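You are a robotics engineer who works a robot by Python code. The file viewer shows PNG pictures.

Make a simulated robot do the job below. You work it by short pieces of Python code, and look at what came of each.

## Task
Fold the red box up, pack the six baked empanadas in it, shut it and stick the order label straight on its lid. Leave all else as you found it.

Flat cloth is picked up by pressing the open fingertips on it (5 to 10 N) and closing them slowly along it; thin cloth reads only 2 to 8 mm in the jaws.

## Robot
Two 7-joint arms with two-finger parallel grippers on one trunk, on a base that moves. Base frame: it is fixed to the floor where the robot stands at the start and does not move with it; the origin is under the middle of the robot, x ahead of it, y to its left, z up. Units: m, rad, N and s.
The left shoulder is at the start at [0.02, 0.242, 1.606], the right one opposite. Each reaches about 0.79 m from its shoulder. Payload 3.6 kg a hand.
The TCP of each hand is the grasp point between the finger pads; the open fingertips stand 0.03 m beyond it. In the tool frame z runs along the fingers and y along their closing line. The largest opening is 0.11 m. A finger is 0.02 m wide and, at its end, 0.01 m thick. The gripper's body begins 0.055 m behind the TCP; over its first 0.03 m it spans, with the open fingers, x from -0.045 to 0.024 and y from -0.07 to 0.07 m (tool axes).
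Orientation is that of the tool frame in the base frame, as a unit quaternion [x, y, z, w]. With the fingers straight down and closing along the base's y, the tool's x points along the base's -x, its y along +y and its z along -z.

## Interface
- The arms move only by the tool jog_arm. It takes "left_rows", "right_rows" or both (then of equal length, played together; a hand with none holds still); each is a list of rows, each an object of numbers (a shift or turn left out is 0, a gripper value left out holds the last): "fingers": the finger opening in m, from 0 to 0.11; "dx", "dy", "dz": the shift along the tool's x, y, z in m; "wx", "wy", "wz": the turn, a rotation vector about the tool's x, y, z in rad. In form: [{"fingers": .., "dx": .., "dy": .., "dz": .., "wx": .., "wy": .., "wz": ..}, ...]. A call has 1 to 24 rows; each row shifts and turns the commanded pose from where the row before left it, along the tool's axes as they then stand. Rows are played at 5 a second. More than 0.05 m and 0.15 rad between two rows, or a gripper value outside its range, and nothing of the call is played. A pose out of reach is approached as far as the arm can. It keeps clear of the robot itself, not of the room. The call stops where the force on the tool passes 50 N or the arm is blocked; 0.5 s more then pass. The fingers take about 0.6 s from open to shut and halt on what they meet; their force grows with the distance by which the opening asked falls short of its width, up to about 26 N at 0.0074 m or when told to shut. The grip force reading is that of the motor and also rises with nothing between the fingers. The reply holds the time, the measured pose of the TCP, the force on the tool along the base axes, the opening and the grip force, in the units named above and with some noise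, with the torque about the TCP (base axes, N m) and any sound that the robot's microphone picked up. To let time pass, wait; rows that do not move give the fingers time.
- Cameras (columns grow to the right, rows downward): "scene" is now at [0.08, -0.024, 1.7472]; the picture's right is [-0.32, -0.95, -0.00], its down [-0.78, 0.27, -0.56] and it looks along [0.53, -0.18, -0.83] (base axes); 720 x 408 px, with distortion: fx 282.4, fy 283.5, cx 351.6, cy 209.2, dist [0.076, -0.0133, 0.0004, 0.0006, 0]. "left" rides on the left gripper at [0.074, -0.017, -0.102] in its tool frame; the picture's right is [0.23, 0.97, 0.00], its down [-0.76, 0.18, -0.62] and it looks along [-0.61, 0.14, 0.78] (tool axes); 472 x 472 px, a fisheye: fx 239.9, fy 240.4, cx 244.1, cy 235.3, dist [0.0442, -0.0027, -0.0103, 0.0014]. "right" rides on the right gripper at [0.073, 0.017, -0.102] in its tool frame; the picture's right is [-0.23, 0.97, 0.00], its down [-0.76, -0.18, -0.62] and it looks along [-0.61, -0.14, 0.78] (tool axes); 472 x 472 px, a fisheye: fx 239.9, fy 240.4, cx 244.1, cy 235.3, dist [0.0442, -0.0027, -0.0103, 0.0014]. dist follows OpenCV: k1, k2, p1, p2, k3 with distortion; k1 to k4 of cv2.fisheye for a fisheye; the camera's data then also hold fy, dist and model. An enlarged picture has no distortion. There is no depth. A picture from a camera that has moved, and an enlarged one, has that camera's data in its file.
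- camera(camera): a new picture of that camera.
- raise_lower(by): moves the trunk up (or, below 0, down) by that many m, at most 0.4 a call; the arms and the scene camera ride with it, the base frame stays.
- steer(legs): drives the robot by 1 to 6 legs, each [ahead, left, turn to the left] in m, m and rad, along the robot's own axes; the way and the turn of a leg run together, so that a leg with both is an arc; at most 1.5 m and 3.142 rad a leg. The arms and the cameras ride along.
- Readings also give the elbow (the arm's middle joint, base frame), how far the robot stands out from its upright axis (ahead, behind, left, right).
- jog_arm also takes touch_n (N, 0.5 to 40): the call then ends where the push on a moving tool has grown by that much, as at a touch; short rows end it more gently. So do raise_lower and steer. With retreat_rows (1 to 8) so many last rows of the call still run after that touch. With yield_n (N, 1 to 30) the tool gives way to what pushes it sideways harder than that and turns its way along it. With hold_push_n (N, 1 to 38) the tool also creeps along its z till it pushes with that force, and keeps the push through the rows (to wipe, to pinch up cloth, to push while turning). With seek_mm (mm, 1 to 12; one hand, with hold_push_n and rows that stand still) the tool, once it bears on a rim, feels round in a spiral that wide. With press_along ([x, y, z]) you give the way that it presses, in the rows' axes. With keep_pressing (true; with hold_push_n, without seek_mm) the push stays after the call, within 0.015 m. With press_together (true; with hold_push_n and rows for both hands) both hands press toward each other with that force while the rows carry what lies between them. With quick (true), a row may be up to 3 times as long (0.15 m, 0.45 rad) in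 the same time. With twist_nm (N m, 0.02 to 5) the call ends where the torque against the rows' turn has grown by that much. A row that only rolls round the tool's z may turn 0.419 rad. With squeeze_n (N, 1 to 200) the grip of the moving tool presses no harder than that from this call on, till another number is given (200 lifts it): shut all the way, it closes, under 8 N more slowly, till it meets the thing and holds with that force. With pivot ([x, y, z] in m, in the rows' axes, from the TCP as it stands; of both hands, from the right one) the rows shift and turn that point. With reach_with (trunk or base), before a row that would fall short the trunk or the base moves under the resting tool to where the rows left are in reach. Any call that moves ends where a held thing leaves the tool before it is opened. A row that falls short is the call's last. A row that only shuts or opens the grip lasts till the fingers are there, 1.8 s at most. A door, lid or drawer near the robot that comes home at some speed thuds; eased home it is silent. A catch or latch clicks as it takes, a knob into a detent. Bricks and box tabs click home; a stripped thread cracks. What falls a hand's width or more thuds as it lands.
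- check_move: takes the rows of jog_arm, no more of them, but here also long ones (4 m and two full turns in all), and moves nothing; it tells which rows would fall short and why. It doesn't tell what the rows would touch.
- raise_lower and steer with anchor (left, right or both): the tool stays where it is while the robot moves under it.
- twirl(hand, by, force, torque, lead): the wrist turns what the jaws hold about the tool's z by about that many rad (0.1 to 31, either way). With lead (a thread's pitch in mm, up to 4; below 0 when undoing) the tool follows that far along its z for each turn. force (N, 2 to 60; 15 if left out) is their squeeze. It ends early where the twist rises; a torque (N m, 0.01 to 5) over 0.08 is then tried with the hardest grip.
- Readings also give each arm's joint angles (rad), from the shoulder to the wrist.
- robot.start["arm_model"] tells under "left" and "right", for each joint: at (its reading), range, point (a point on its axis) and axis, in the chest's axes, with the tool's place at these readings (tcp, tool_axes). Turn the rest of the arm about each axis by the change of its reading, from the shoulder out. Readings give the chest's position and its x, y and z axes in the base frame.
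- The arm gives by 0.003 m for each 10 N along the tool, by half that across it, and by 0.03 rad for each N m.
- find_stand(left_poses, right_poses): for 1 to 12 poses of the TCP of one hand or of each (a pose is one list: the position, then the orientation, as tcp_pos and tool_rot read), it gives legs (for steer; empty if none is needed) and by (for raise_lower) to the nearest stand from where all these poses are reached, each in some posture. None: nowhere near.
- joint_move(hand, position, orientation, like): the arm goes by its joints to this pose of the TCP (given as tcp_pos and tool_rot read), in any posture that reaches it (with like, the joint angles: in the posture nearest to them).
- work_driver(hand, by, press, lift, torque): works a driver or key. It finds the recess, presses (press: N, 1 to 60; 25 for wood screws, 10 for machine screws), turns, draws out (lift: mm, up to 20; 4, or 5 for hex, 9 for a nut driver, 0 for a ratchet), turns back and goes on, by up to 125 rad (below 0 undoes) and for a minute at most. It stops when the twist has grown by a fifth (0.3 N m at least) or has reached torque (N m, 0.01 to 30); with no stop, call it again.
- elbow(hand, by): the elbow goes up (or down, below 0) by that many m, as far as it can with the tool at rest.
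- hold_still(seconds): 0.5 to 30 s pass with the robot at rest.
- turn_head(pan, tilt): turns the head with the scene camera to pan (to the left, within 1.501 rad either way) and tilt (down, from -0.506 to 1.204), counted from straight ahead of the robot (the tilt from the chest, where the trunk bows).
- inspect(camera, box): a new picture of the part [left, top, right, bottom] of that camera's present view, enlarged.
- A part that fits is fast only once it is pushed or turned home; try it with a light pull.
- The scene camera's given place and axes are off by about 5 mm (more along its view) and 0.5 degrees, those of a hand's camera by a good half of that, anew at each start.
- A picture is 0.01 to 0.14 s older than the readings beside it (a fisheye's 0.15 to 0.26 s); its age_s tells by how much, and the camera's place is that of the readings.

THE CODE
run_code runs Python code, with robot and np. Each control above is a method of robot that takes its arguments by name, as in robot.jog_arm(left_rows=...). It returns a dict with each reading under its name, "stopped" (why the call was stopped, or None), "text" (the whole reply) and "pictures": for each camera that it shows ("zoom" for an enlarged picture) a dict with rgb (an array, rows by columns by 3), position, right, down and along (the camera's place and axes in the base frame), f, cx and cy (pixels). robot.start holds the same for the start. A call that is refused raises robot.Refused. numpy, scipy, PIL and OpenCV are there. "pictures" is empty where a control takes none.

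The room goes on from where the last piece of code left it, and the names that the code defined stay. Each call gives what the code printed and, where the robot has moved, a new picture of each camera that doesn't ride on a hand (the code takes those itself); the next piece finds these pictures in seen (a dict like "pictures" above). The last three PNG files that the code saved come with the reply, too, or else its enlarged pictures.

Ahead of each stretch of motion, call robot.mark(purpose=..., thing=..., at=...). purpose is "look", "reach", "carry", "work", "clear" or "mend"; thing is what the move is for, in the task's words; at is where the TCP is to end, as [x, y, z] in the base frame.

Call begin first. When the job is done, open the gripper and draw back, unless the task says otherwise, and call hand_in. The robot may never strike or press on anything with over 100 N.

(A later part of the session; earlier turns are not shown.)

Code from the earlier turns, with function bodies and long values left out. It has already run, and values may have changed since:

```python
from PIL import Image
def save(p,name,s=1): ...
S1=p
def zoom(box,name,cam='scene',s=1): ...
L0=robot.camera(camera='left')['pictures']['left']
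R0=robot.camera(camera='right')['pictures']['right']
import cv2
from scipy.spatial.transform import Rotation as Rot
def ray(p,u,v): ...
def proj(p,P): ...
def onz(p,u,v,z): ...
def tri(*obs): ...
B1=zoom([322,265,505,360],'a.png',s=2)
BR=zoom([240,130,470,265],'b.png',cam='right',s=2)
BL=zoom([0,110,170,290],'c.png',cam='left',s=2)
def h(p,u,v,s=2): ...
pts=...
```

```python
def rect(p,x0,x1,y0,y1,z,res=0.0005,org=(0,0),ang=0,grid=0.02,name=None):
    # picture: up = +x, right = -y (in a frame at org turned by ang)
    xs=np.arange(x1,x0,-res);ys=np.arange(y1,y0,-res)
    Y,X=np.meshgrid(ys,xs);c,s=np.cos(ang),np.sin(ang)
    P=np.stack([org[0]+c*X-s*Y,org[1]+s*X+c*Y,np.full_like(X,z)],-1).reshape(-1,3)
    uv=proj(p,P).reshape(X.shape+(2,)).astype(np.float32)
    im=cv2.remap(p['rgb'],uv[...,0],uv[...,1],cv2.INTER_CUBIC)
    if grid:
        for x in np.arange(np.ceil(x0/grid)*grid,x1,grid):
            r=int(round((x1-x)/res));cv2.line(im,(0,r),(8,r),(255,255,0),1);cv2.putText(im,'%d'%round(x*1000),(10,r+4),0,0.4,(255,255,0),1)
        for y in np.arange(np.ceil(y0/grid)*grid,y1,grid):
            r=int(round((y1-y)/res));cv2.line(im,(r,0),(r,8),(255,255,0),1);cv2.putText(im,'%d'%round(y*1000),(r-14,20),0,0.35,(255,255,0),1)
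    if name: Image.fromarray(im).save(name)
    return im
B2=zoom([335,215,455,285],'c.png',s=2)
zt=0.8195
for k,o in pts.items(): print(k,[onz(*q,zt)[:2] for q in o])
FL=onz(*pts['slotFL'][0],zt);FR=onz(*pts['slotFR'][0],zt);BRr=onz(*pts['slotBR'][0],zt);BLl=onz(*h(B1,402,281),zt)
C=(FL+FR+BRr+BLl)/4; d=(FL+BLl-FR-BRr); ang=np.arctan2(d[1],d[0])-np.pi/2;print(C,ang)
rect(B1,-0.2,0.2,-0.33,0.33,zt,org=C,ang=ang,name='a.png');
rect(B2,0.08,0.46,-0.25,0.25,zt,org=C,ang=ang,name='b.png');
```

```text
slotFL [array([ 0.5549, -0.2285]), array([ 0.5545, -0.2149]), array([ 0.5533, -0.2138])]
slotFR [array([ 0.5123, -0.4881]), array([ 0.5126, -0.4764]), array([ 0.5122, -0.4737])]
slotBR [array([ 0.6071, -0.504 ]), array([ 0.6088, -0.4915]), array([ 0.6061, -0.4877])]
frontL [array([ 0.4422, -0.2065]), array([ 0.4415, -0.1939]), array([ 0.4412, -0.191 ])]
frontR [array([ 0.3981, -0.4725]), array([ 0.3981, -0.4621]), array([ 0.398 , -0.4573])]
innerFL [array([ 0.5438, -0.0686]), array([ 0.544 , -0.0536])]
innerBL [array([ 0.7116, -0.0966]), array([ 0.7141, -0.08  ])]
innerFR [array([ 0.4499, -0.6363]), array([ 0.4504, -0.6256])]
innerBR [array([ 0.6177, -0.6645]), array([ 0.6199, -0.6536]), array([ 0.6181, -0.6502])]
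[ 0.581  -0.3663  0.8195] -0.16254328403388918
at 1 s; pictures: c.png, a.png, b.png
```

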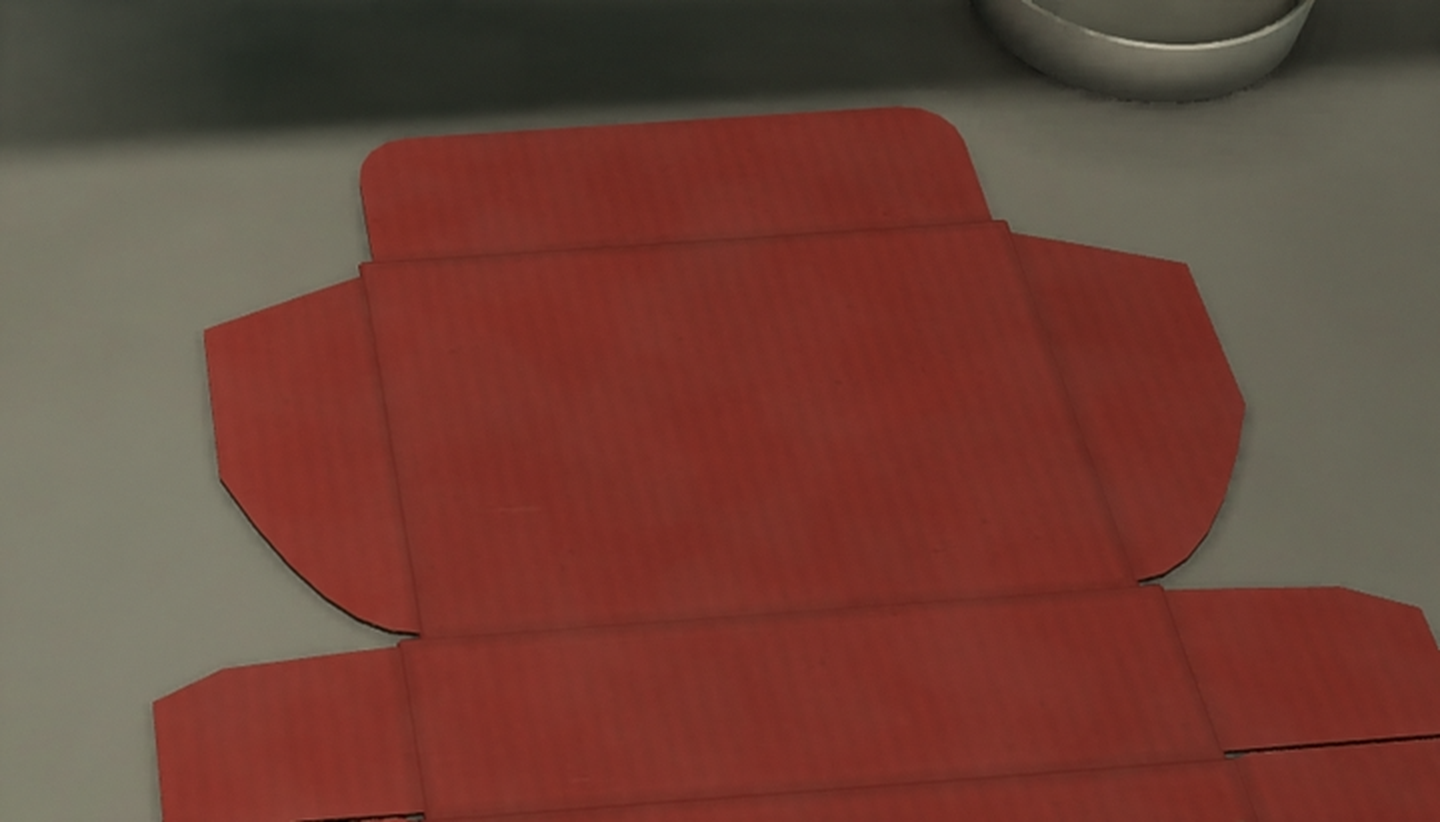

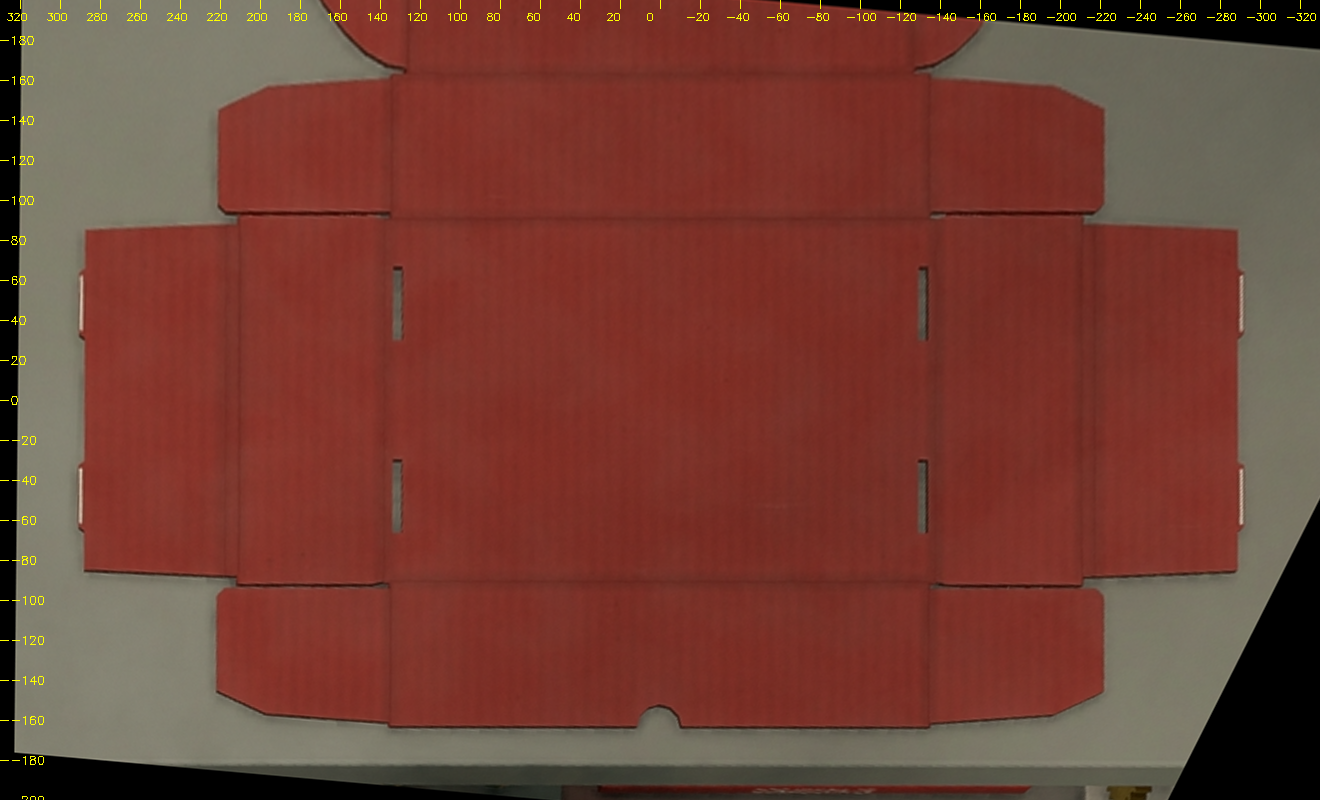

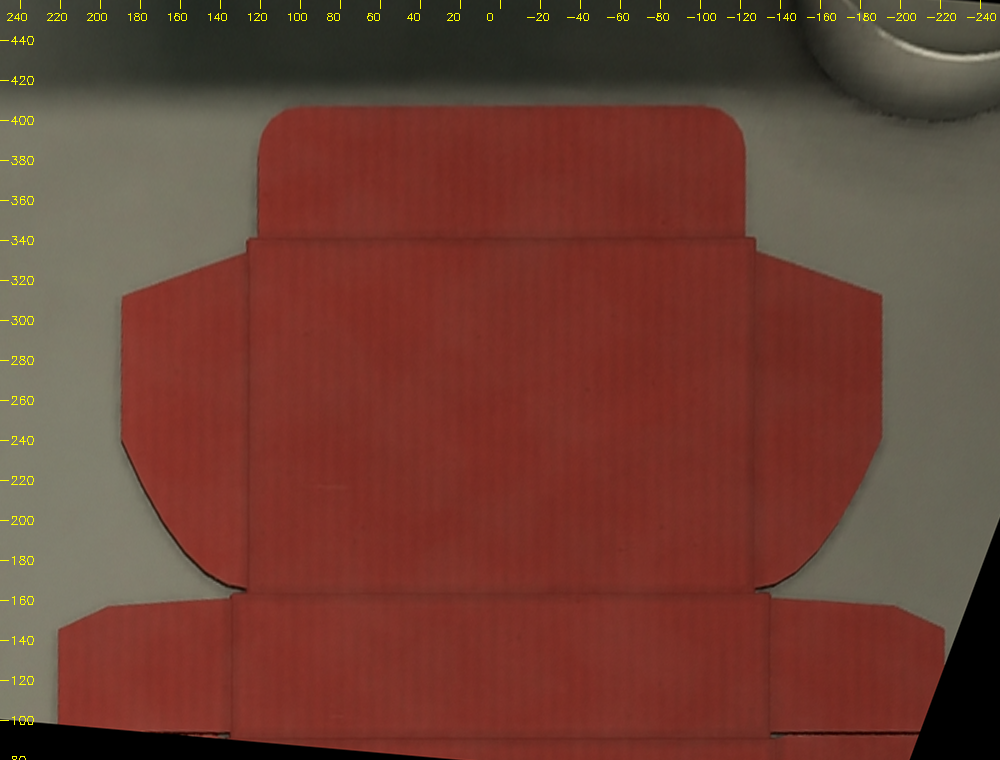

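```python
C0=np.array([0.581,-0.3535,0.0]);A0=-0.1625
def Rz(a): return Rot.from_euler('z',a).as_matrix()
def toT(P): return Rz(-A0)@(np.array(P)-C0)     # table frame (fixed): origin at blank's start centre, z = base z
def fromT(P): return Rz(A0)@np.array(P,float)+C0
for n,(u,v) in {'tab back L':(636,416),'tab back R':(1163,384),'tab front L':(632,737),'board FR':(615,610),'board BR':(619,449),'board BL':(509,456),'blue near':(1012,570),'blue far':(957,468),'blue L':(940,480),'dough board FL':(1141,674)}.items():
    print(n,toT(onz(*h(S1,u,v),0.8195)))
Xw=toT(onz(*h(S1,636,416),0.8195))[0]
def onX(p,u,v,X):
    o,d=ray(p,u,v);o=toT(o);d=Rz(-A0)@d;return o+d*(X-o[0])/d[0]
sb=onX(*h(S1,629,297),Xw);print('shelf back',sb,'front',toT(onz(*h(S1,628,366),sb[2])))
print('robot',toT([0,0,0]))
def Q(R): return list(Rot.from_matrix(R).as_quat())
Rd=np.array([[-1,0,0],[0,1,0],[0,0,-1.]])
def pose(P,R): return [float(a) for a in list(fromT(P))+Q(Rz(A0)@R)]
for Xf in (0.0,0.06,0.13):
    r=robot.find_stand(left_poses=[pose([-0.17,0.0,0.85],Rd),pose([Xf,0.2,0.85],Rd),pose([0,0.3,0.85],Rd),pose([0,0.0,1.0],Rd)],right_poses=[pose([-0.17,0.0,0.85],Rd),pose([Xf,-0.2,0.85],Rd),pose([0,-0.3,0.85],Rd),pose([0,0.0,1.0],Rd)])
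    print(r['text'])
```

```text
tab back L [0.5663 0.3247 0.8195]
tab back R [ 0.5711 -1.0537  0.8195]
tab front L [-0.1815  0.3277  0.8195]
board FR [0.0306 0.3611 0.8195]
board BR [0.4496 0.3649 0.8195]
board BL [0.4496 0.6203 0.8195]
blue near [ 0.0538 -0.3952  0.8195]
blue far [ 0.3206 -0.4071  0.8195]
blue L [ 0.288  -0.3545  0.8195]
dough board FL [-0.1467 -0.5001  0.8195]
shelf back [0.5663 0.3126 1.157 ] front [0.3152 0.3122 1.157 ]
robot [-0.6305  0.2548  0.    ]
legs: [[0.15, -0.225, 0.0], [0.0, 0.0, -0.262]]
by: -0.4
legs: [[0.15, -0.225, 0.0], [0.0, 0.0, -0.262]]
by: -0.4
legs: [[0.075, -0.225, 0.0], [0.0, 0.0, -0.262]]
by: -0.6
at 1 s; pictures: scene
```

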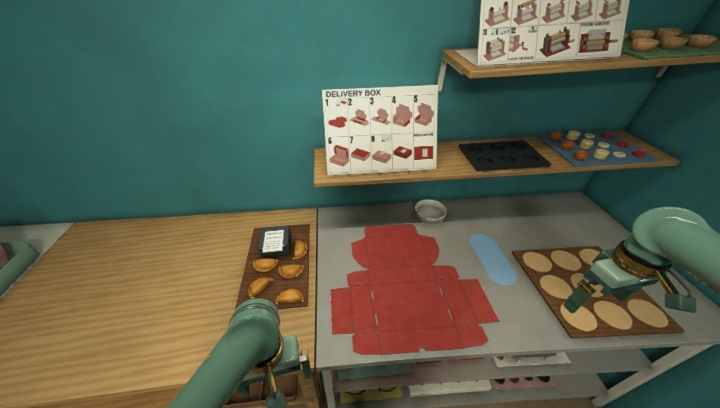

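```python
for (u,v) in [(480,108),(585,106),(362,64),(545,114)]:
    print([onz(*h(L0,u,v),z)[:2] for z in (0.02,0.1,0.2)])
zoom([150,0,340,90],'a.png',cam='left',s=2)
zoom([280,0,460,90],'b.png',cam='right',s=2)
```

```text
[array([0.19  , 0.0262]), array([0.1949, 0.0287]), array([0.2011, 0.0318])]
[array([0.1211, 0.2582]), array([0.1304, 0.2455]), array([0.1422, 0.2297])]
[array([ 0.129 , -0.2642]), array([ 0.1379, -0.2428]), array([ 0.149, -0.216])]
[array([0.1672, 0.1741]), array([0.1736, 0.1669]), array([0.1815, 0.1579])]
at 1 s; pictures: a.png, b.png
```

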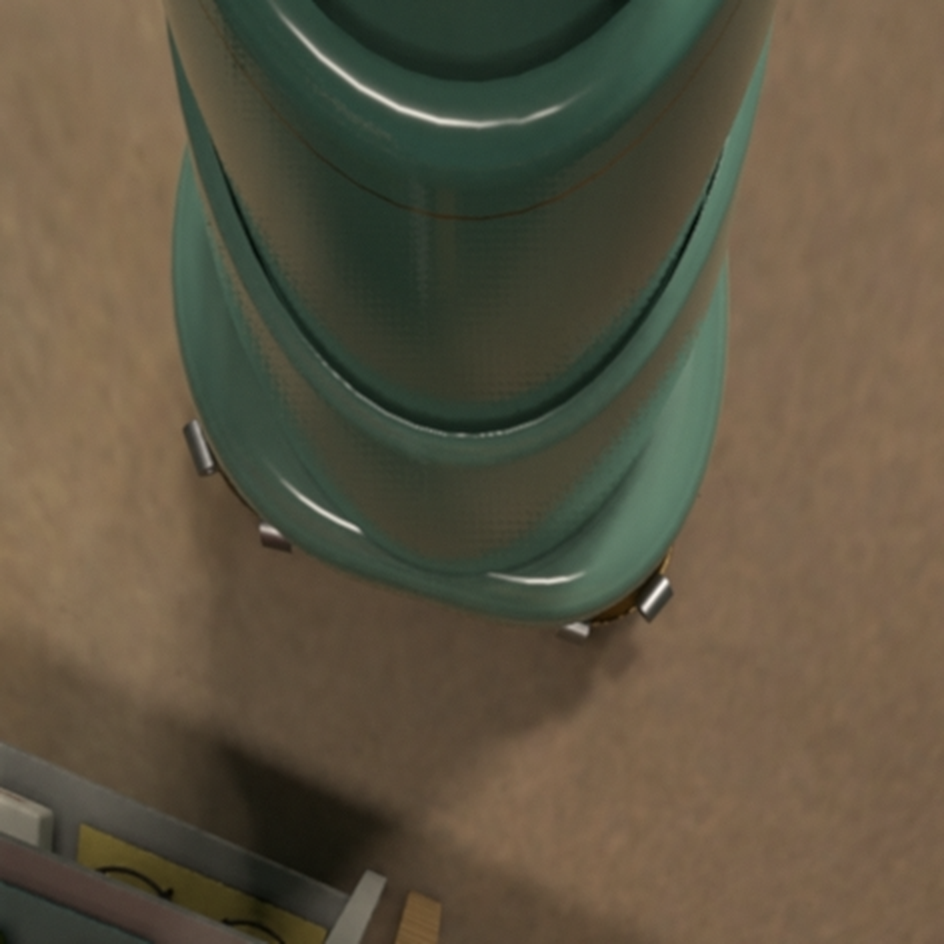

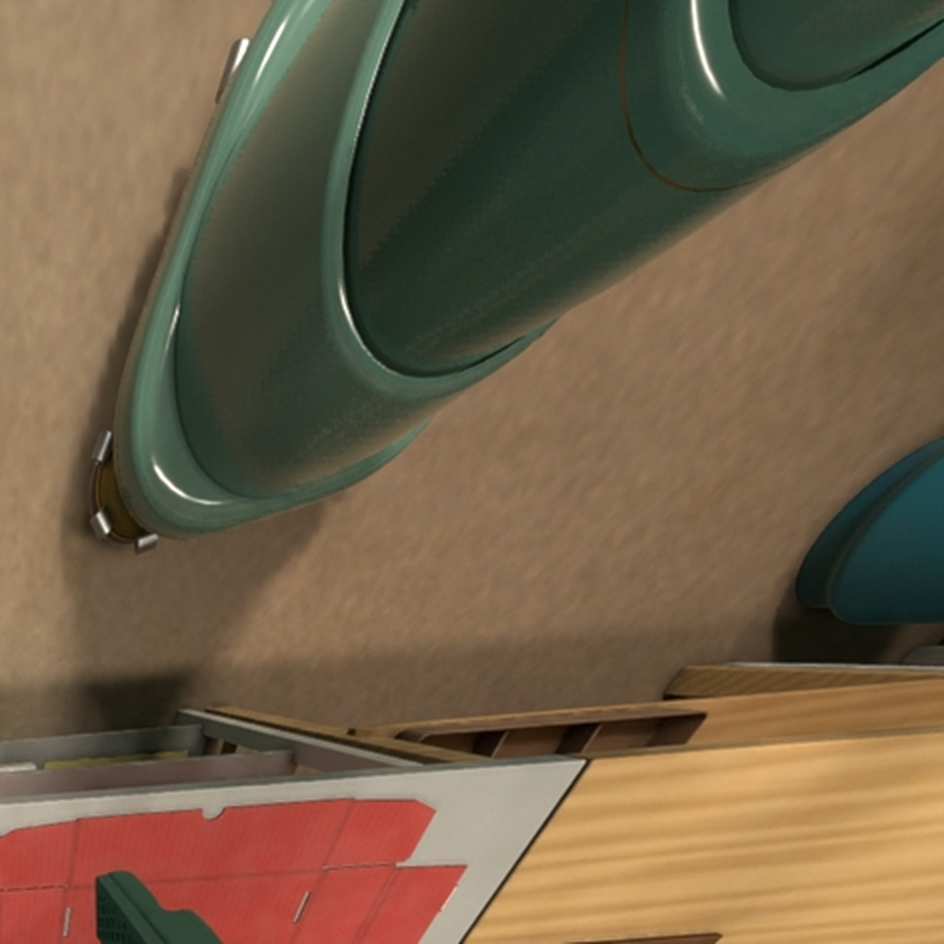

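```python
ST=dict(robot.start)
def upd(r):
    ST.update({k:v for k,v in r.items() if k not in('pictures',)})
    return r
def brief(r,hands='lr'):
    out=['t=%.1f stopped=%s'%(r['t'],r['stopped'])]
    for hd in ('left','right'):
        if hd[0] in hands:
            P=toT(r[hd+'_tcp_pos']);R=Rz(-A0)@Rot.from_quat(r[hd+'_tool_rot']).as_matrix()
            out.append('%s P=%s z=%s y=%s F=%s T=%s w=%.4f g=%.1f'%(hd,P,np.round(R[:,2],3),np.round(R[:,1],3),np.round(Rz(-A0)@np.array(r[hd+'_ft_force']),1),np.round(Rz(-A0)@np.array(r[hd+'_ft_torque']),2),r[hd+'_width'],r[hd+'_gripper_force']))
    known=('t:','left_','right_','trunk travel','robot x','stands out','chest','head pan')
    out+=[l for l in r['text'].split('\n') if not l.startswith(known)]
    print('\n'.join(out))
def drive_to(X,Y,**kw):
    x,y,th=ST['robot x, y, heading'];G=fromT([X,Y,0]);d=Rz(-th)@(G-np.array([x,y,0]));a=A0-th
    if abs(a)>1e-4: V=np.array([[np.sin(a)/a,-(1-np.cos(a))/a],[(1-np.cos(a))/a,np.sin(a)/a]])
    else: V=np.eye(2)
    l=np.linalg.solve(V,d[:2])
    return upd(robot.steer(legs=[[float(l[0]),float(l[1]),float(a)]],**kw))
robot.mark(purpose='reach',thing='red box',at=[float(a) for a in fromT([-0.11,0.08,0.93])])
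r=drive_to(-0.45,0.0);print(r['text'])
r=upd(robot.raise_lower(by=-0.2));print(r['text'])
r=upd(robot.turn_head(pan=0.0,tilt=1.0))
brief(r)
```

```text
t: 3.6
left_tcp_pos: [0.4838, -0.2515, 1.1429]
left_tool_rot: [0.083, 0.997, 0.0, 0.0]
left_ft_force: [0.1, 0.7, -0.2]
left_ft_torque: [0.01, 0.01, -0.02]
left_width: 0.1102
left_gripper_force: 0.1
left_joint angles: [0.284, 0.182, -0.768, 1.658, 1.08, -2.155, 1.532]
left_elbow: [0.3084, -0.0225, 1.315]
right_tcp_pos: [0.3312, -0.9231, 1.2296]
right_tool_rot: [0.085, 0.996, 0.001, 0.0]
right_ft_force: [-0.7, -0.5, -0.4]
right_ft_torque: [-0.05, -0.02, 0.04]
right_width: 0.1098
right_gripper_force: 0.0
right_joint angles: [-0.15, 1.084, 0.143, 1.408, 1.651, -1.775, 0.342]
right_elbow: [0.0757, -0.7935, 1.4601]
trunk travel left (down, up): [-0.719, 0.044]
robot x, y, heading: [0.1373, -0.2772, -0.164]
stands out: [0.39, 0.302, 0.348, 0.673]
chest position: [0.1359, -0.2765, 1.6058]
chest axes: [[0.986, -0.1666, -0.0001], [0.1666, 0.986, -0.0008], [0.0003, 0.0008, 1.0]]
head pan, tilt: [-0.251, 0.721]
t: 6.6
left_tcp_pos: [0.4842, -0.2537, 0.943]
left_tool_rot: [0.083, 0.997, 0.0, 0.0]
left_ft_force: [-0.2, 0.2, -0.1]
left_ft_torque: [-0.01, -0.02, 0.01]
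left_width: 0.1102
left_gripper_force: 0.1
left_joint angles: [0.148, 0.005, -0.534, 1.695, 0.885, -2.262, 1.361]
left_elbow: [0.2664, -0.0696, 1.0963]
right_tcp_pos: [0.3334, -0.9227, 1.0301]
right_tool_rot: [0.085, 0.996, 0.001, -0.001]
right_ft_force: [0.3, -0.4, -0.5]
right_ft_torque: [-0.02, 0.03, 0.0]
right_width: 0.1098
right_gripper_force: 0.1
right_joint angles: [-0.211, 1.382, -0.143, 1.442, 1.819, -1.389, 0.286]
right_elbow: [0.0829, -0.8215, 1.3365]
trunk travel left (down, up): [-0.519, 0.244]
robot x, y, heading: [0.1372, -0.2769, -0.164]
stands out: [0.391, 0.302, 0.304, 0.675]
chest position: [0.1452, -0.2784, 1.4033]
chest axes: [[0.9858, -0.1665, -0.023], [0.1665, 0.986, 0.0002], [0.0226, -0.004, 0.9997]]
head pan, tilt: [-0.251, 0.721]
t=7.8 stopped=None
left P=[-0.1117  0.0827  0.9426] z=[ 0.  0. -1.] y=[0.004 1.    0.   ] F=[ 1.  -0.2 -0.2] T=[-0.01 -0.   -0.02] w=0.1102 g=0.1
right P=[-0.1531 -0.6021  1.0297] z=[-0.002  0.002 -1.   ] y=[0.008 1.    0.002] F=[-0.2  0.1 -0.2] T=[-0.    0.01  0.01] w=0.1098 g=0.0
at 8 s; pictures: scene
```

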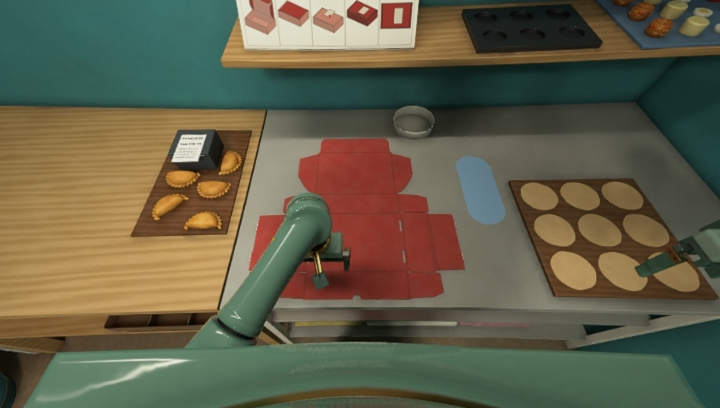

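```python
robot.mark(purpose='reach',thing='red box',at=[float(a) for a in ST['left_tcp_pos']])
r=upd(robot.raise_lower(by=-0.15,anchor='both'));print(r['text'])
L1=robot.camera(camera='left')['pictures']['left'];save(L1,'a.png',2)
R1=robot.camera(camera='right')['pictures']['right'];save(R1,'b.png',2)
```

```text
t: 9.6
left_tcp_pos: [0.4839, -0.2537, 0.943]
left_tool_rot: [0.083, 0.997, 0.0, -0.001]
left_ft_force: [0.4, 1.0, -1.5]
left_ft_torque: [0.0, 0.01, 0.01]
left_width: 0.1102
left_gripper_force: 0.1
left_joint angles: [0.124, -0.075, -0.459, 1.803, 0.939, -2.478, 1.422]
left_elbow: [0.2558, -0.0899, 1.0639]
left hand out of reach, approached as far as the arm can: row 1
right_tcp_pos: [0.3326, -0.9229, 1.0298]
right_tool_rot: [0.085, 0.996, 0.001, -0.001]
right_ft_force: [0.3, 0.0, 0.4]
right_ft_torque: [0.01, 0.03, 0.01]
right_width: 0.1098
right_gripper_force: 0.1
right_joint angles: [-0.361, 1.684, -0.244, 1.517, 2.04, -1.105, 0.199]
right_elbow: [0.112, -0.8355, 1.3842]
trunk travel left (down, up): [-0.485, 0.278]
robot x, y, heading: [0.1372, -0.2769, -0.164]
stands out: [0.388, 0.302, 0.299, 0.675]
chest position: [0.1486, -0.2791, 1.368]
chest axes: [[0.9855, -0.1664, -0.0336], [0.1665, 0.986, 0.0002], [0.0331, -0.0058, 0.9994]]
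head pan, tilt: [0.0, 1.0]
at 10 s; pictures: scene, a.png, b.png
```

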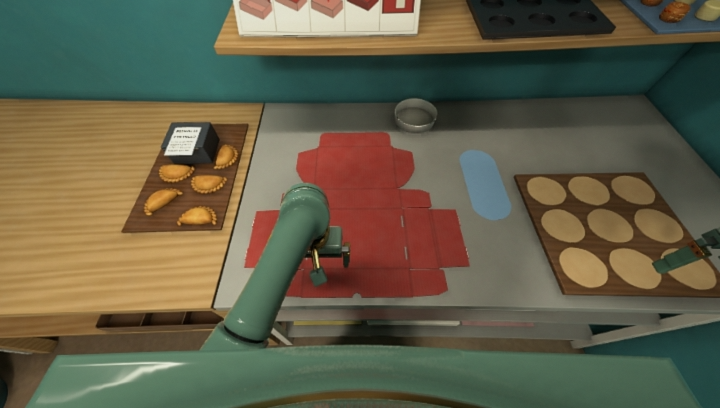

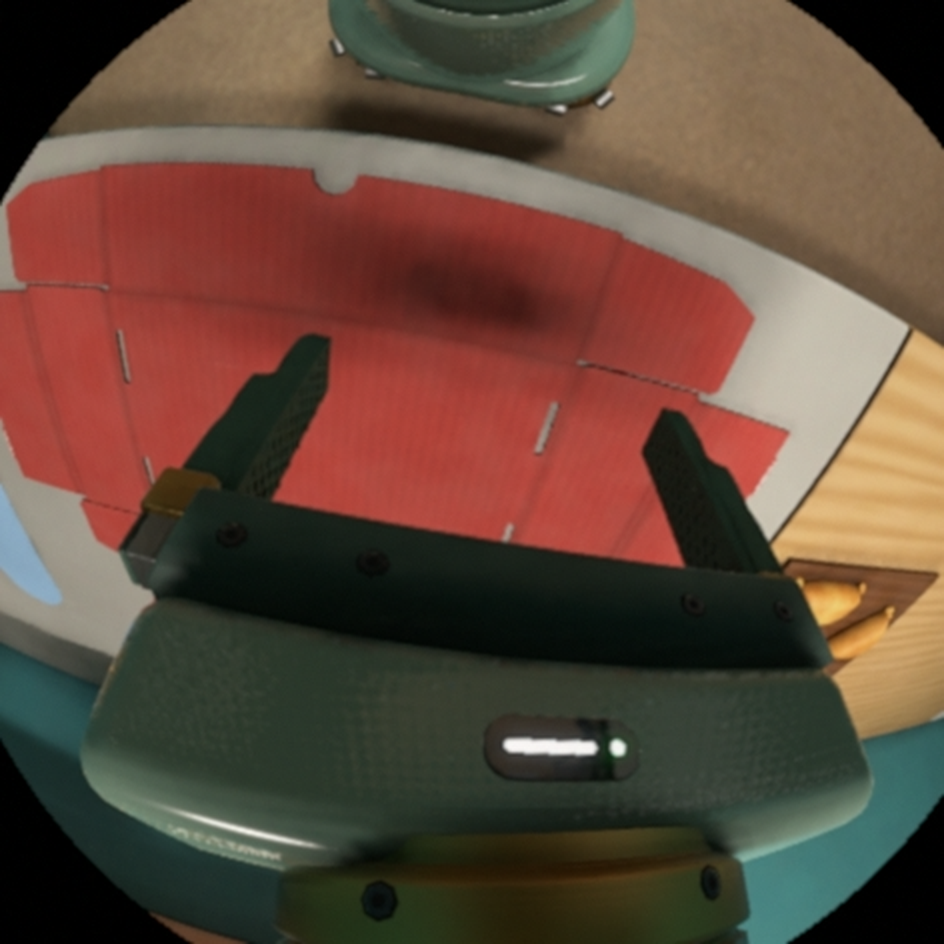

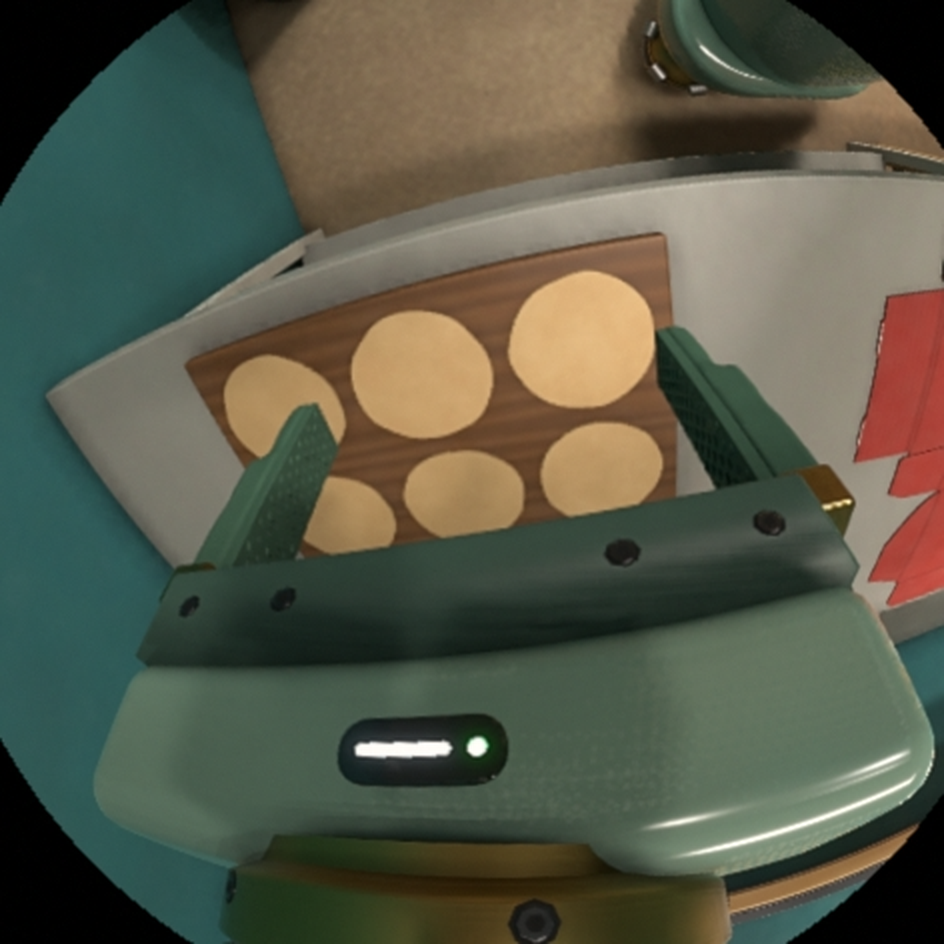

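```python
AM=robot.start['arm_model']
def fk(hd,q,chest=None):
    m=AM[hd];R=np.eye(3);t=np.zeros(3);P=[]
    for i in range(7):
        a=np.array(m['axis'][i]);a=a/np.linalg.norm(a);p=np.array(m['point'][i])
        P.append(R@p+t)
        Ri=Rot.from_rotvec(a*(q[i]-m['at'][i])).as_matrix()
        t=t+R@(p-Ri@p);R=R@Ri
    tcp=R@np.array(m['tcp'])+t;Rt=R@np.array(m['tool_axes']).T
    if chest is None: chest=chestT()
    cp,cR=chest
    return cR@tcp+cp,cR@Rt,[cR@p+cp for p in P]
def chestT():
    ax=np.array(ST['chest axes']);
    return toT(ST['chest position']),Rz(-A0)@ax.T
for tr in (0,1):
    ax=np.array(ST['chest axes']);ch=(toT(ST['chest position']),Rz(-A0)@(ax.T if tr else ax))
    print(tr,fk('left',ST['left_joint angles'],ch)[0],toT(ST['left_tcp_pos']),fk('right',ST['right_joint angles'],ch)[0],toT(ST['right_tcp_pos']))
for hd in ('left','right'):
    a=np.array(AM[hd]['axis']);print([round(np.degrees(np.arccos(a[i]@a[i+1]))) for i in range(6)])
    p=np.array(AM[hd]['point']);print(np.linalg.norm(p[3]-p[1]),np.linalg.norm(p[5]-p[3]))
LZ=zoom([20,50,400,300],'c.png',cam='left',s=2)
rect(L1,-0.2,0.12,-0.33,0.33,0.8195,org=C0,ang=A0,name='a.png');
rect(LZ,-0.2,0.12,-0.33,0.33,0.8195,org=C0,ang=A0,name='b.png');
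```

```text
0 [-0.1303  0.1931  0.9636] [-0.112   0.0828  0.943 ] [ 0.051  -0.4695  1.051 ] [-0.153  -0.6021  1.0298]
1 [-0.1128  0.0839  0.9415] [-0.112   0.0828  0.943 ] [-0.1535 -0.602   1.0274] [-0.153  -0.6021  1.0298]
[90, 90, 90, 90, 60, 60]
0.3133658245565396 0.28950528492585414
[90, 90, 90, 90, 60, 60]
0.31331942167698446 0.2894538650631565
at 10 s; pictures: c.png, a.png, b.png
```

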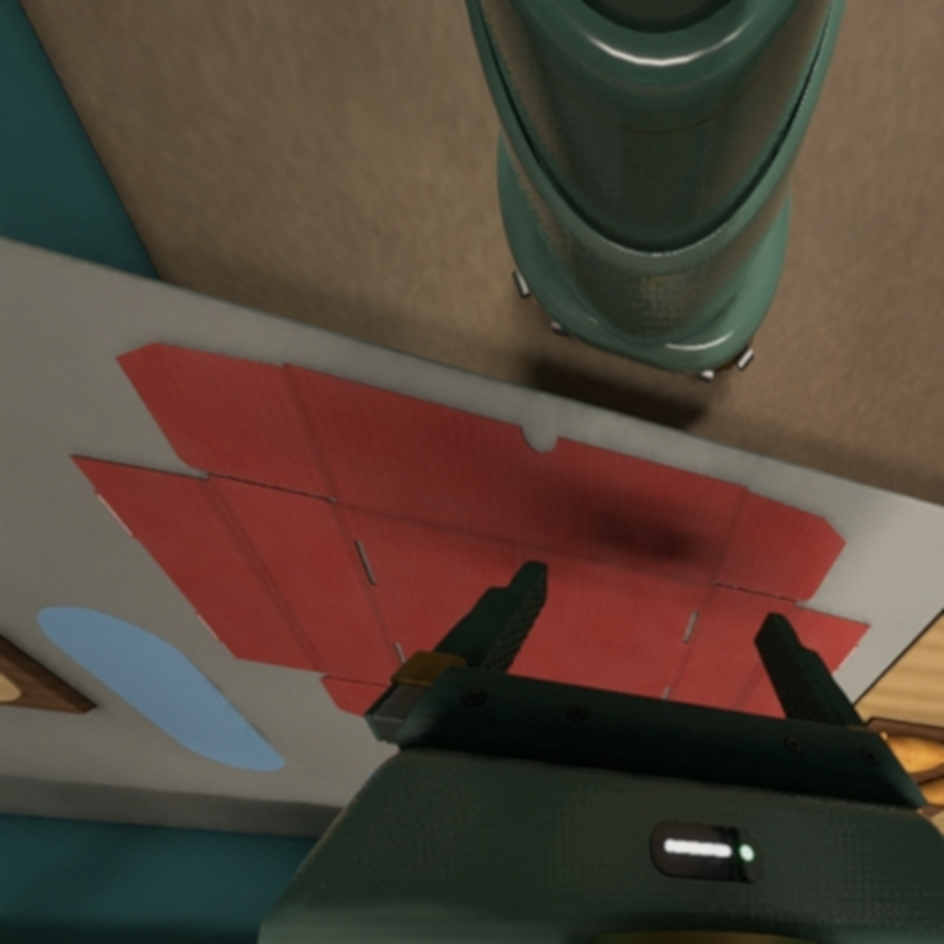

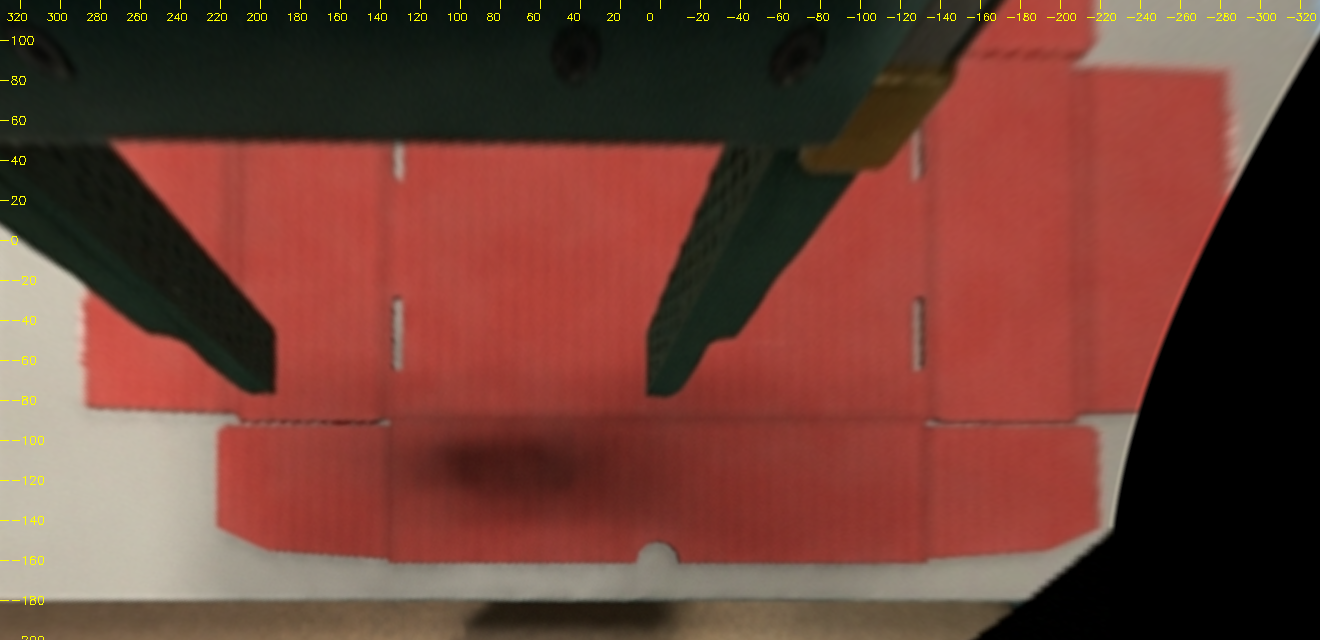

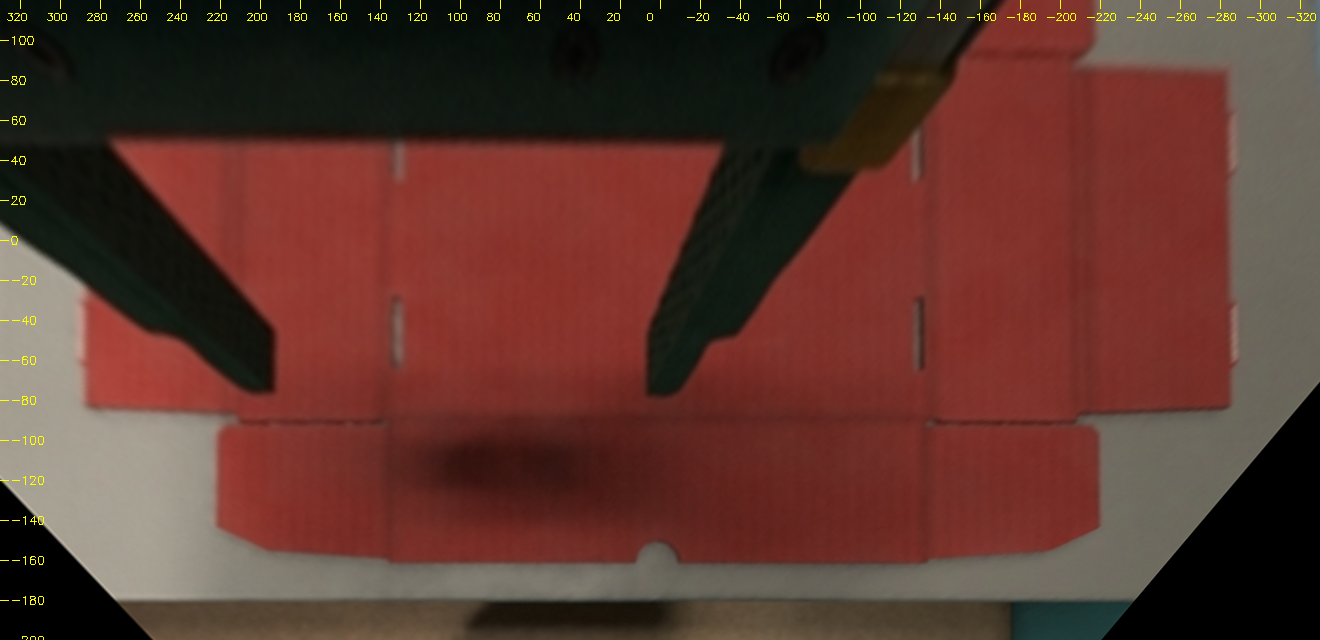

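```python
from scipy.spatial.transform import Slerp
def cur(hd):
    return toT(ST[hd+'_tcp_pos']),Rz(-A0)@Rot.from_quat(ST[hd+'_tool_rot']).as_matrix()
def Rx(a): return Rot.from_euler('x',a).as_matrix()
def Ry(a): return Rot.from_euler('y',a).as_matrix()
D=np.radians
def ori(yaw=0,fwd=0,left=0):
    # fingers down, yawed about Z; then fingertips swung toward +X by fwd and toward +Y by left (deg)
    return Rx(D(left))@Ry(-D(fwd))@Rz(D(yaw))@Rd
def mkrows(start,wps):
    P,R=start;rows=[]
    for wp in wps:
        P2,R2=np.array(wp[0],float),wp[1]
        d=R.T@(P2-P);w=Rot.from_matrix(R.T@R2).as_rotvec()
        row=dict(dx=float(d[0]),dy=float(d[1]),dz=float(d[2]),wx=float(w[0]),wy=float(w[1]),wz=float(w[2]))
        if len(wp)>2 and wp[2] is not None: row['fingers']=float(np.clip(wp[2],0,0.11))
        rows.append(row);P,R=P2,R2
    return rows
def spline(start,keys,w0=None,step=0.035,astep=0.13,n=None,ease=True):
    # keys: (P,R,w); smooth path through the key poses (corners rounded by a monotone cubic)
    from scipy.interpolate import PchipInterpolator
    Ps=[np.array(start[0],float)]+[np.array(k[0],float) for k in keys];Rs=[start[1]]+[k[1] for k in keys]
    ws=[w0]+[k[2] if len(k)>2 else None for k in keys]
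    for i in range(1,len(ws)):
        if ws[i] is None: ws[i]=ws[i-1]
    s=[0]
    for i in range(1,len(Ps)):
        s.append(s[-1]+max(np.linalg.norm(Ps[i]-Ps[i-1])/step,Rot.from_matrix(Rs[i-1].T@Rs[i]).magnitude()/astep,1e-3))
    s=np.array(s);f=PchipInterpolator(s,np.array(Ps),axis=0);sl=Slerp(s,Rot.from_matrix(np.array(Rs)))
    N=n or max(1,int(np.ceil(s[-1]*(1.12 if ease else 1))))
    while True:
        u=np.arange(1,N+1)/N
        if ease and N>3:
            v=np.ones(N);v[0]=0.6;v[-1]=0.45;v[-2]=0.85;u=np.cumsum(v)/v.sum()
        t=np.clip(u*s[-1],0,s[-1])
        out=[(f(a),sl(a).as_matrix(),None if ws[0] is None else float(np.interp(a,s,ws))) for a in t]
        rw=mkrows(start,out)
        if n or all(np.linalg.norm([r['dx'],r['dy'],r['dz']])<0.049 and np.linalg.norm([r['wx'],r['wy'],r['wz']])<0.148 for r in rw): return out
        N+=1
def chk(left=None,right=None):
    kw={}
    if left: kw['left_rows']=mkrows(cur('left'),left)
    if right: kw['right_rows']=mkrows(cur('right'),right)
    if left and right:
        n=max(len(left),len(right))
        for k in kw: kw[k]+=[{}]*(n-len(kw[k]))
    r=robot.check_move(**kw);print(r['text']);return r
from scipy.optimize import least_squares
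def ik(hd,P,R,q0=None,chest=None,wq=0.02):
    q0=np.array(q0 if q0 is not None else ST[hd+'_joint angles']);rg=np.array(AM[hd]['range'])
    def f(q):
        p,r,_=fk(hd,q,chest);return np.r_[(p-P)*10,Rot.from_matrix(R.T@r).as_rotvec()*2,wq*(q-q0)]
    s=least_squares(f,np.clip(q0,rg[:,0]+1e-3,rg[:,1]-1e-3),bounds=(rg[:,0],rg[:,1]))
    p,r,J=fk(hd,s.x,chest);return s.x,np.linalg.norm(p-P),J[3]
ZT=0.8175
print(ori(90,2))
chk(left=[([0.025,0.07,ZT+0.032],ori(-90))]);chk(left=[([0.025,0.07,ZT+0.032],ori(0))]);chk(left=[([0.025,0.07,ZT+0.032],ori(-90,0,-15))])
chk(right=[([-0.13,-0.04,ZT+0.1],ori(90,2)),([-0.13,-0.04,ZT+0.03],ori(90,2)),([-0.06,-0.04,ZT+0.1],ori(90,2)),([-0.03,-0.04,ZT+0.08],ori(90,30))])
print(ik('left',np.array([0.025,0.07,ZT+0.032]),ori(-90)))
print(ik('right',np.array([-0.13,-0.04,ZT+0.032]),ori(90)))
```

```text
[[-0.     -0.9994  0.0349]
 [-1.      0.      0.    ]
 [-0.     -0.0349 -0.9994]]
every row is in reach
every row is in reach
every row is in reach
every row is in reach
(array([ 0.6908, -0.0559, -0.7603,  0.767 ,  0.8811, -1.5834, -0.5344]), np.float64(0.00012812923630482268), array([-0.2118,  0.2069,  1.1348]))
(array([ 0.44  ,  0.2134, -1.1226,  1.4903,  1.0227, -1.8048,  0.0312]), np.float64(2.468344627557084e-05), array([-0.2861, -0.2791,  1.0875]))
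at 10 s; pictures: scene
```

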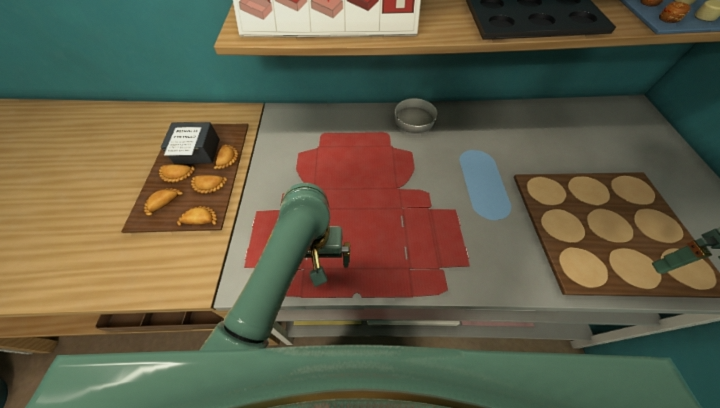

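```python
def mark(purpose,thing,P): robot.mark(purpose=purpose,thing=thing,at=[float(a) for a in fromT(P)])
def run(left=None,right=None,sl=None,sr=None,show=True,**kw):
    # left/right: waypoint lists; sl/sr: start poses (default: measured)
    L=mkrows(sl or cur('left'),left) if left else None;Rr=mkrows(sr or cur('right'),right) if right else None
    n=max(len(L or []),len(Rr or []))
    if L is not None: L+=[{'dx':0.0}]*(n-len(L))
    if Rr is not None: Rr+=[{'dx':0.0}]*(n-len(Rr))
    for i in range(0,n,24):
        a={}
        if L is not None: a['left_rows']=L[i:i+24]
        if Rr is not None: a['right_rows']=Rr[i:i+24]
        r=upd(robot.jog_arm(**a,**kw))
        if r['stopped']: break
    if show: brief(r)
    return r
def go(left=None,right=None,step=0.035,astep=0.13,**kw):
    a={}
    for hd,k in (('left',left),('right',right)):
        if k: a[hd]=spline(cur(hd),k,ST[hd+'_width'] if any(len(x)>2 and x[2] is not None for x in k) else None,step,astep)
    if len(a)==2:
        n=max(len(v) for v in a.values())
        for hd,k in (('left',left),('right',right)):
            if len(a[hd])<n: a[hd]=spline(cur(hd),k,ST[hd+'_width'] if any(len(x)>2 and x[2] is not None for x in k) else None,step,astep,n=n)
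    return run(**a,**kw)
RLpin=ori(-90,0,-12);RRf=ori(90,2.2)
mark('reach','front wall of the red box',[-0.121,-0.045,ZT+0.05])
r=go(left=[([0.025,0.075,ZT+0.14],RLpin,0.08)],right=[([-0.122,-0.045,ZT+0.14],RRf,0.09)])
print(r['left_elbow'],r['right_elbow'])
r=upd(robot.raise_lower(by=-0.08));brief(r);print(r['text'])
R2=zoom([110,90,400,300],'a.png',cam='right',s=2)
```

```text
t=12.7 stopped=None
left P=[-0.0307  0.0791  0.9514] z=[ 0.043 -0.123 -0.992] y=[ 0.802  0.596 -0.039] F=[-0.4 -0.4  0.3] T=[-0.01 -0.01  0.  ] w=0.0923 g=0.0
right P=[-0.135  -0.2893  0.9895] z=[ 0.021 -0.009 -1.   ] y=[-0.773  0.634 -0.022] F=[ 0.3  0.  -1.2] T=[-0.02  0.04 -0.03] w=0.0979 g=0.1
right hand out of reach, approached as far as the arm can: row 11 (row 11: joint 1, 2 at its end (1 is at the shoulder); short by 0.016 m and 0.052 rad)
left joints allow a turn about the tool's z of: [3.665, -1.396]
right joints allow a turn about the tool's z of: [2.094, -3.84]
[0.3505, -0.0491, 1.0946] [0.3536, -0.7277, 1.4444]
t=14.2 stopped=None
left P=[-0.0316  0.0783  0.8729] z=[ 0.046 -0.122 -0.992] y=[ 0.802  0.596 -0.036] F=[-0.1 -0.3 -0.1] T=[ 0.02 -0.03  0.04] w=0.0923 g=0.0
right P=[-0.1354 -0.2887  0.9098] z=[ 0.019 -0.01  -1.   ] y=[-0.772  0.636 -0.021] F=[-1.1 -0.1 -0.2] T=[ 0.    0.   -0.03] w=0.0979 g=0.1
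t: 14.2
left_tcp_pos: [0.5625, -0.2711, 0.8729]
left_tool_rot: [0.518, 0.853, -0.048, 0.044]
left_ft_force: [-0.1, -0.3, -0.1]
left_ft_torque: [0.02, -0.03, 0.04]
left_width: 0.0923
left_gripper_force: 0.0
left_joint angles: [0.545, 0.251, -0.806, 1.63, 1.25, -2.04, 0.583]
left_elbow: [0.3878, -0.0161, 1.0243]
right_tcp_pos: [0.4007, -0.6165, 0.9098]
right_tool_rot: [-0.352, 0.936, -0.009, 0.006]
right_ft_force: [-1.1, 0.1, -0.2]
right_ft_torque: [0.0, 0.0, -0.03]
right_width: 0.0979
right_gripper_force: 0.1
right_joint angles: [-1.117, 2.553, 0.208, 2.173, 1.14, -0.565, 0.97]
right_elbow: [0.3643, -0.7334, 1.3638]
trunk travel left (down, up): [-0.405, 0.358]
robot x, y, heading: [0.1371, -0.2769, -0.164]
stands out: [0.476, 0.302, 0.371, 0.484]
chest position: [0.1615, -0.2812, 1.2927]
chest axes: [[0.9836, -0.1661, -0.0697], [0.1665, 0.986, 0.0001], [0.0687, -0.0117, 0.9976]]
head pan, tilt: [0.0, 1.0]
at 14 s; pictures: scene, a.png
```

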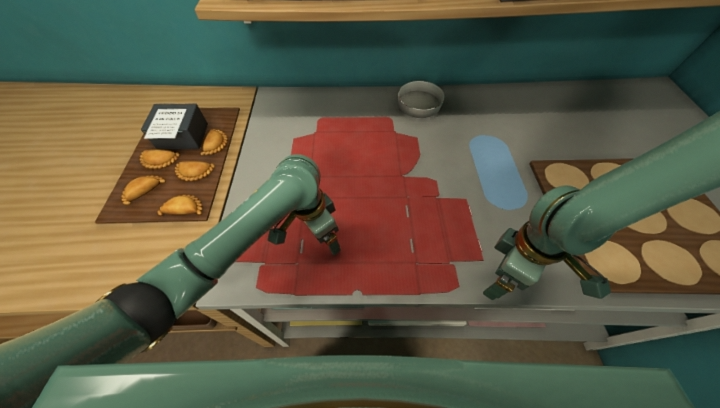

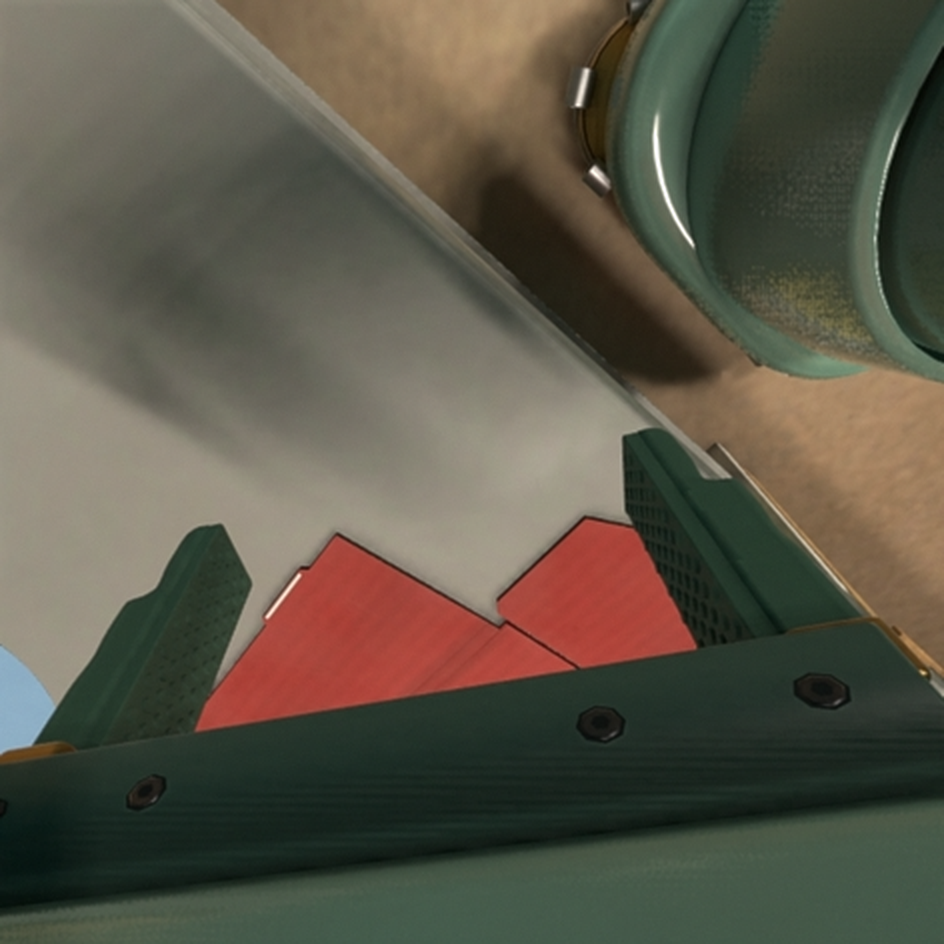

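```python
mark('mend','right elbow too high for the red box',cur('right')[0])
r=upd(robot.elbow(hand='right',by=-0.2));print(r['text'])
chk(left=[([0.025,0.075,ZT+0.045],RLpin)],right=[([-0.122,-0.045,ZT+0.06],RRf),([-0.122,-0.045,ZT+0.03],RRf),([-0.1,-0.045,ZT+0.08],RRf),([-0.03,-0.045,ZT+0.1],RRf)])
```

```text
t: 15.1
left_tcp_pos: [0.5636, -0.2702, 0.8707]
left_tool_rot: [0.517, 0.853, -0.049, 0.044]
left_ft_force: [-0.1, 0.6, 0.6]
left_ft_torque: [-0.03, 0.0, 0.04]
left_width: 0.0923
left_gripper_force: 0.1
left_joint angles: [0.543, 0.25, -0.806, 1.62, 1.243, -2.028, 0.571]
left_elbow: [0.384, -0.0186, 1.0267]
right_tcp_pos: [0.4004, -0.6156, 0.9086]
right_tool_rot: [-0.352, 0.936, -0.009, 0.005]
right_ft_force: [0.8, -0.6, 0.1]
right_ft_torque: [0.01, -0.02, 0.03]
right_width: 0.0979
right_gripper_force: 0.0
right_joint angles: [-1.169, 2.436, 0.314, 2.166, 1.229, -0.698, 0.873]
right_elbow: [0.3412, -0.7549, 1.3453]
right hand out of reach, approached as far as the arm can: row 1
trunk travel left (down, up): [-0.405, 0.358]
robot x, y, heading: [0.1371, -0.2769, -0.164]
stands out: [0.477, 0.302, 0.371, 0.513]
chest position: [0.1613, -0.2814, 1.2923]
chest axes: [[0.9837, -0.1661, -0.0691], [0.1665, 0.986, -0.0002], [0.0682, -0.0113, 0.9976]]
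head pan, tilt: [0.0, 1.0]
right hand would fall short: row 1, 2, 3, 4 (row 1: joint 1, 2 at its end (1 is at the shoulder); short by 0.226 m and 0.646 rad; another posture of the arm reaches the last pose; with reach_with the robot looks for a place from which the rows are in reach)
at 15 s; pictures: scene
```

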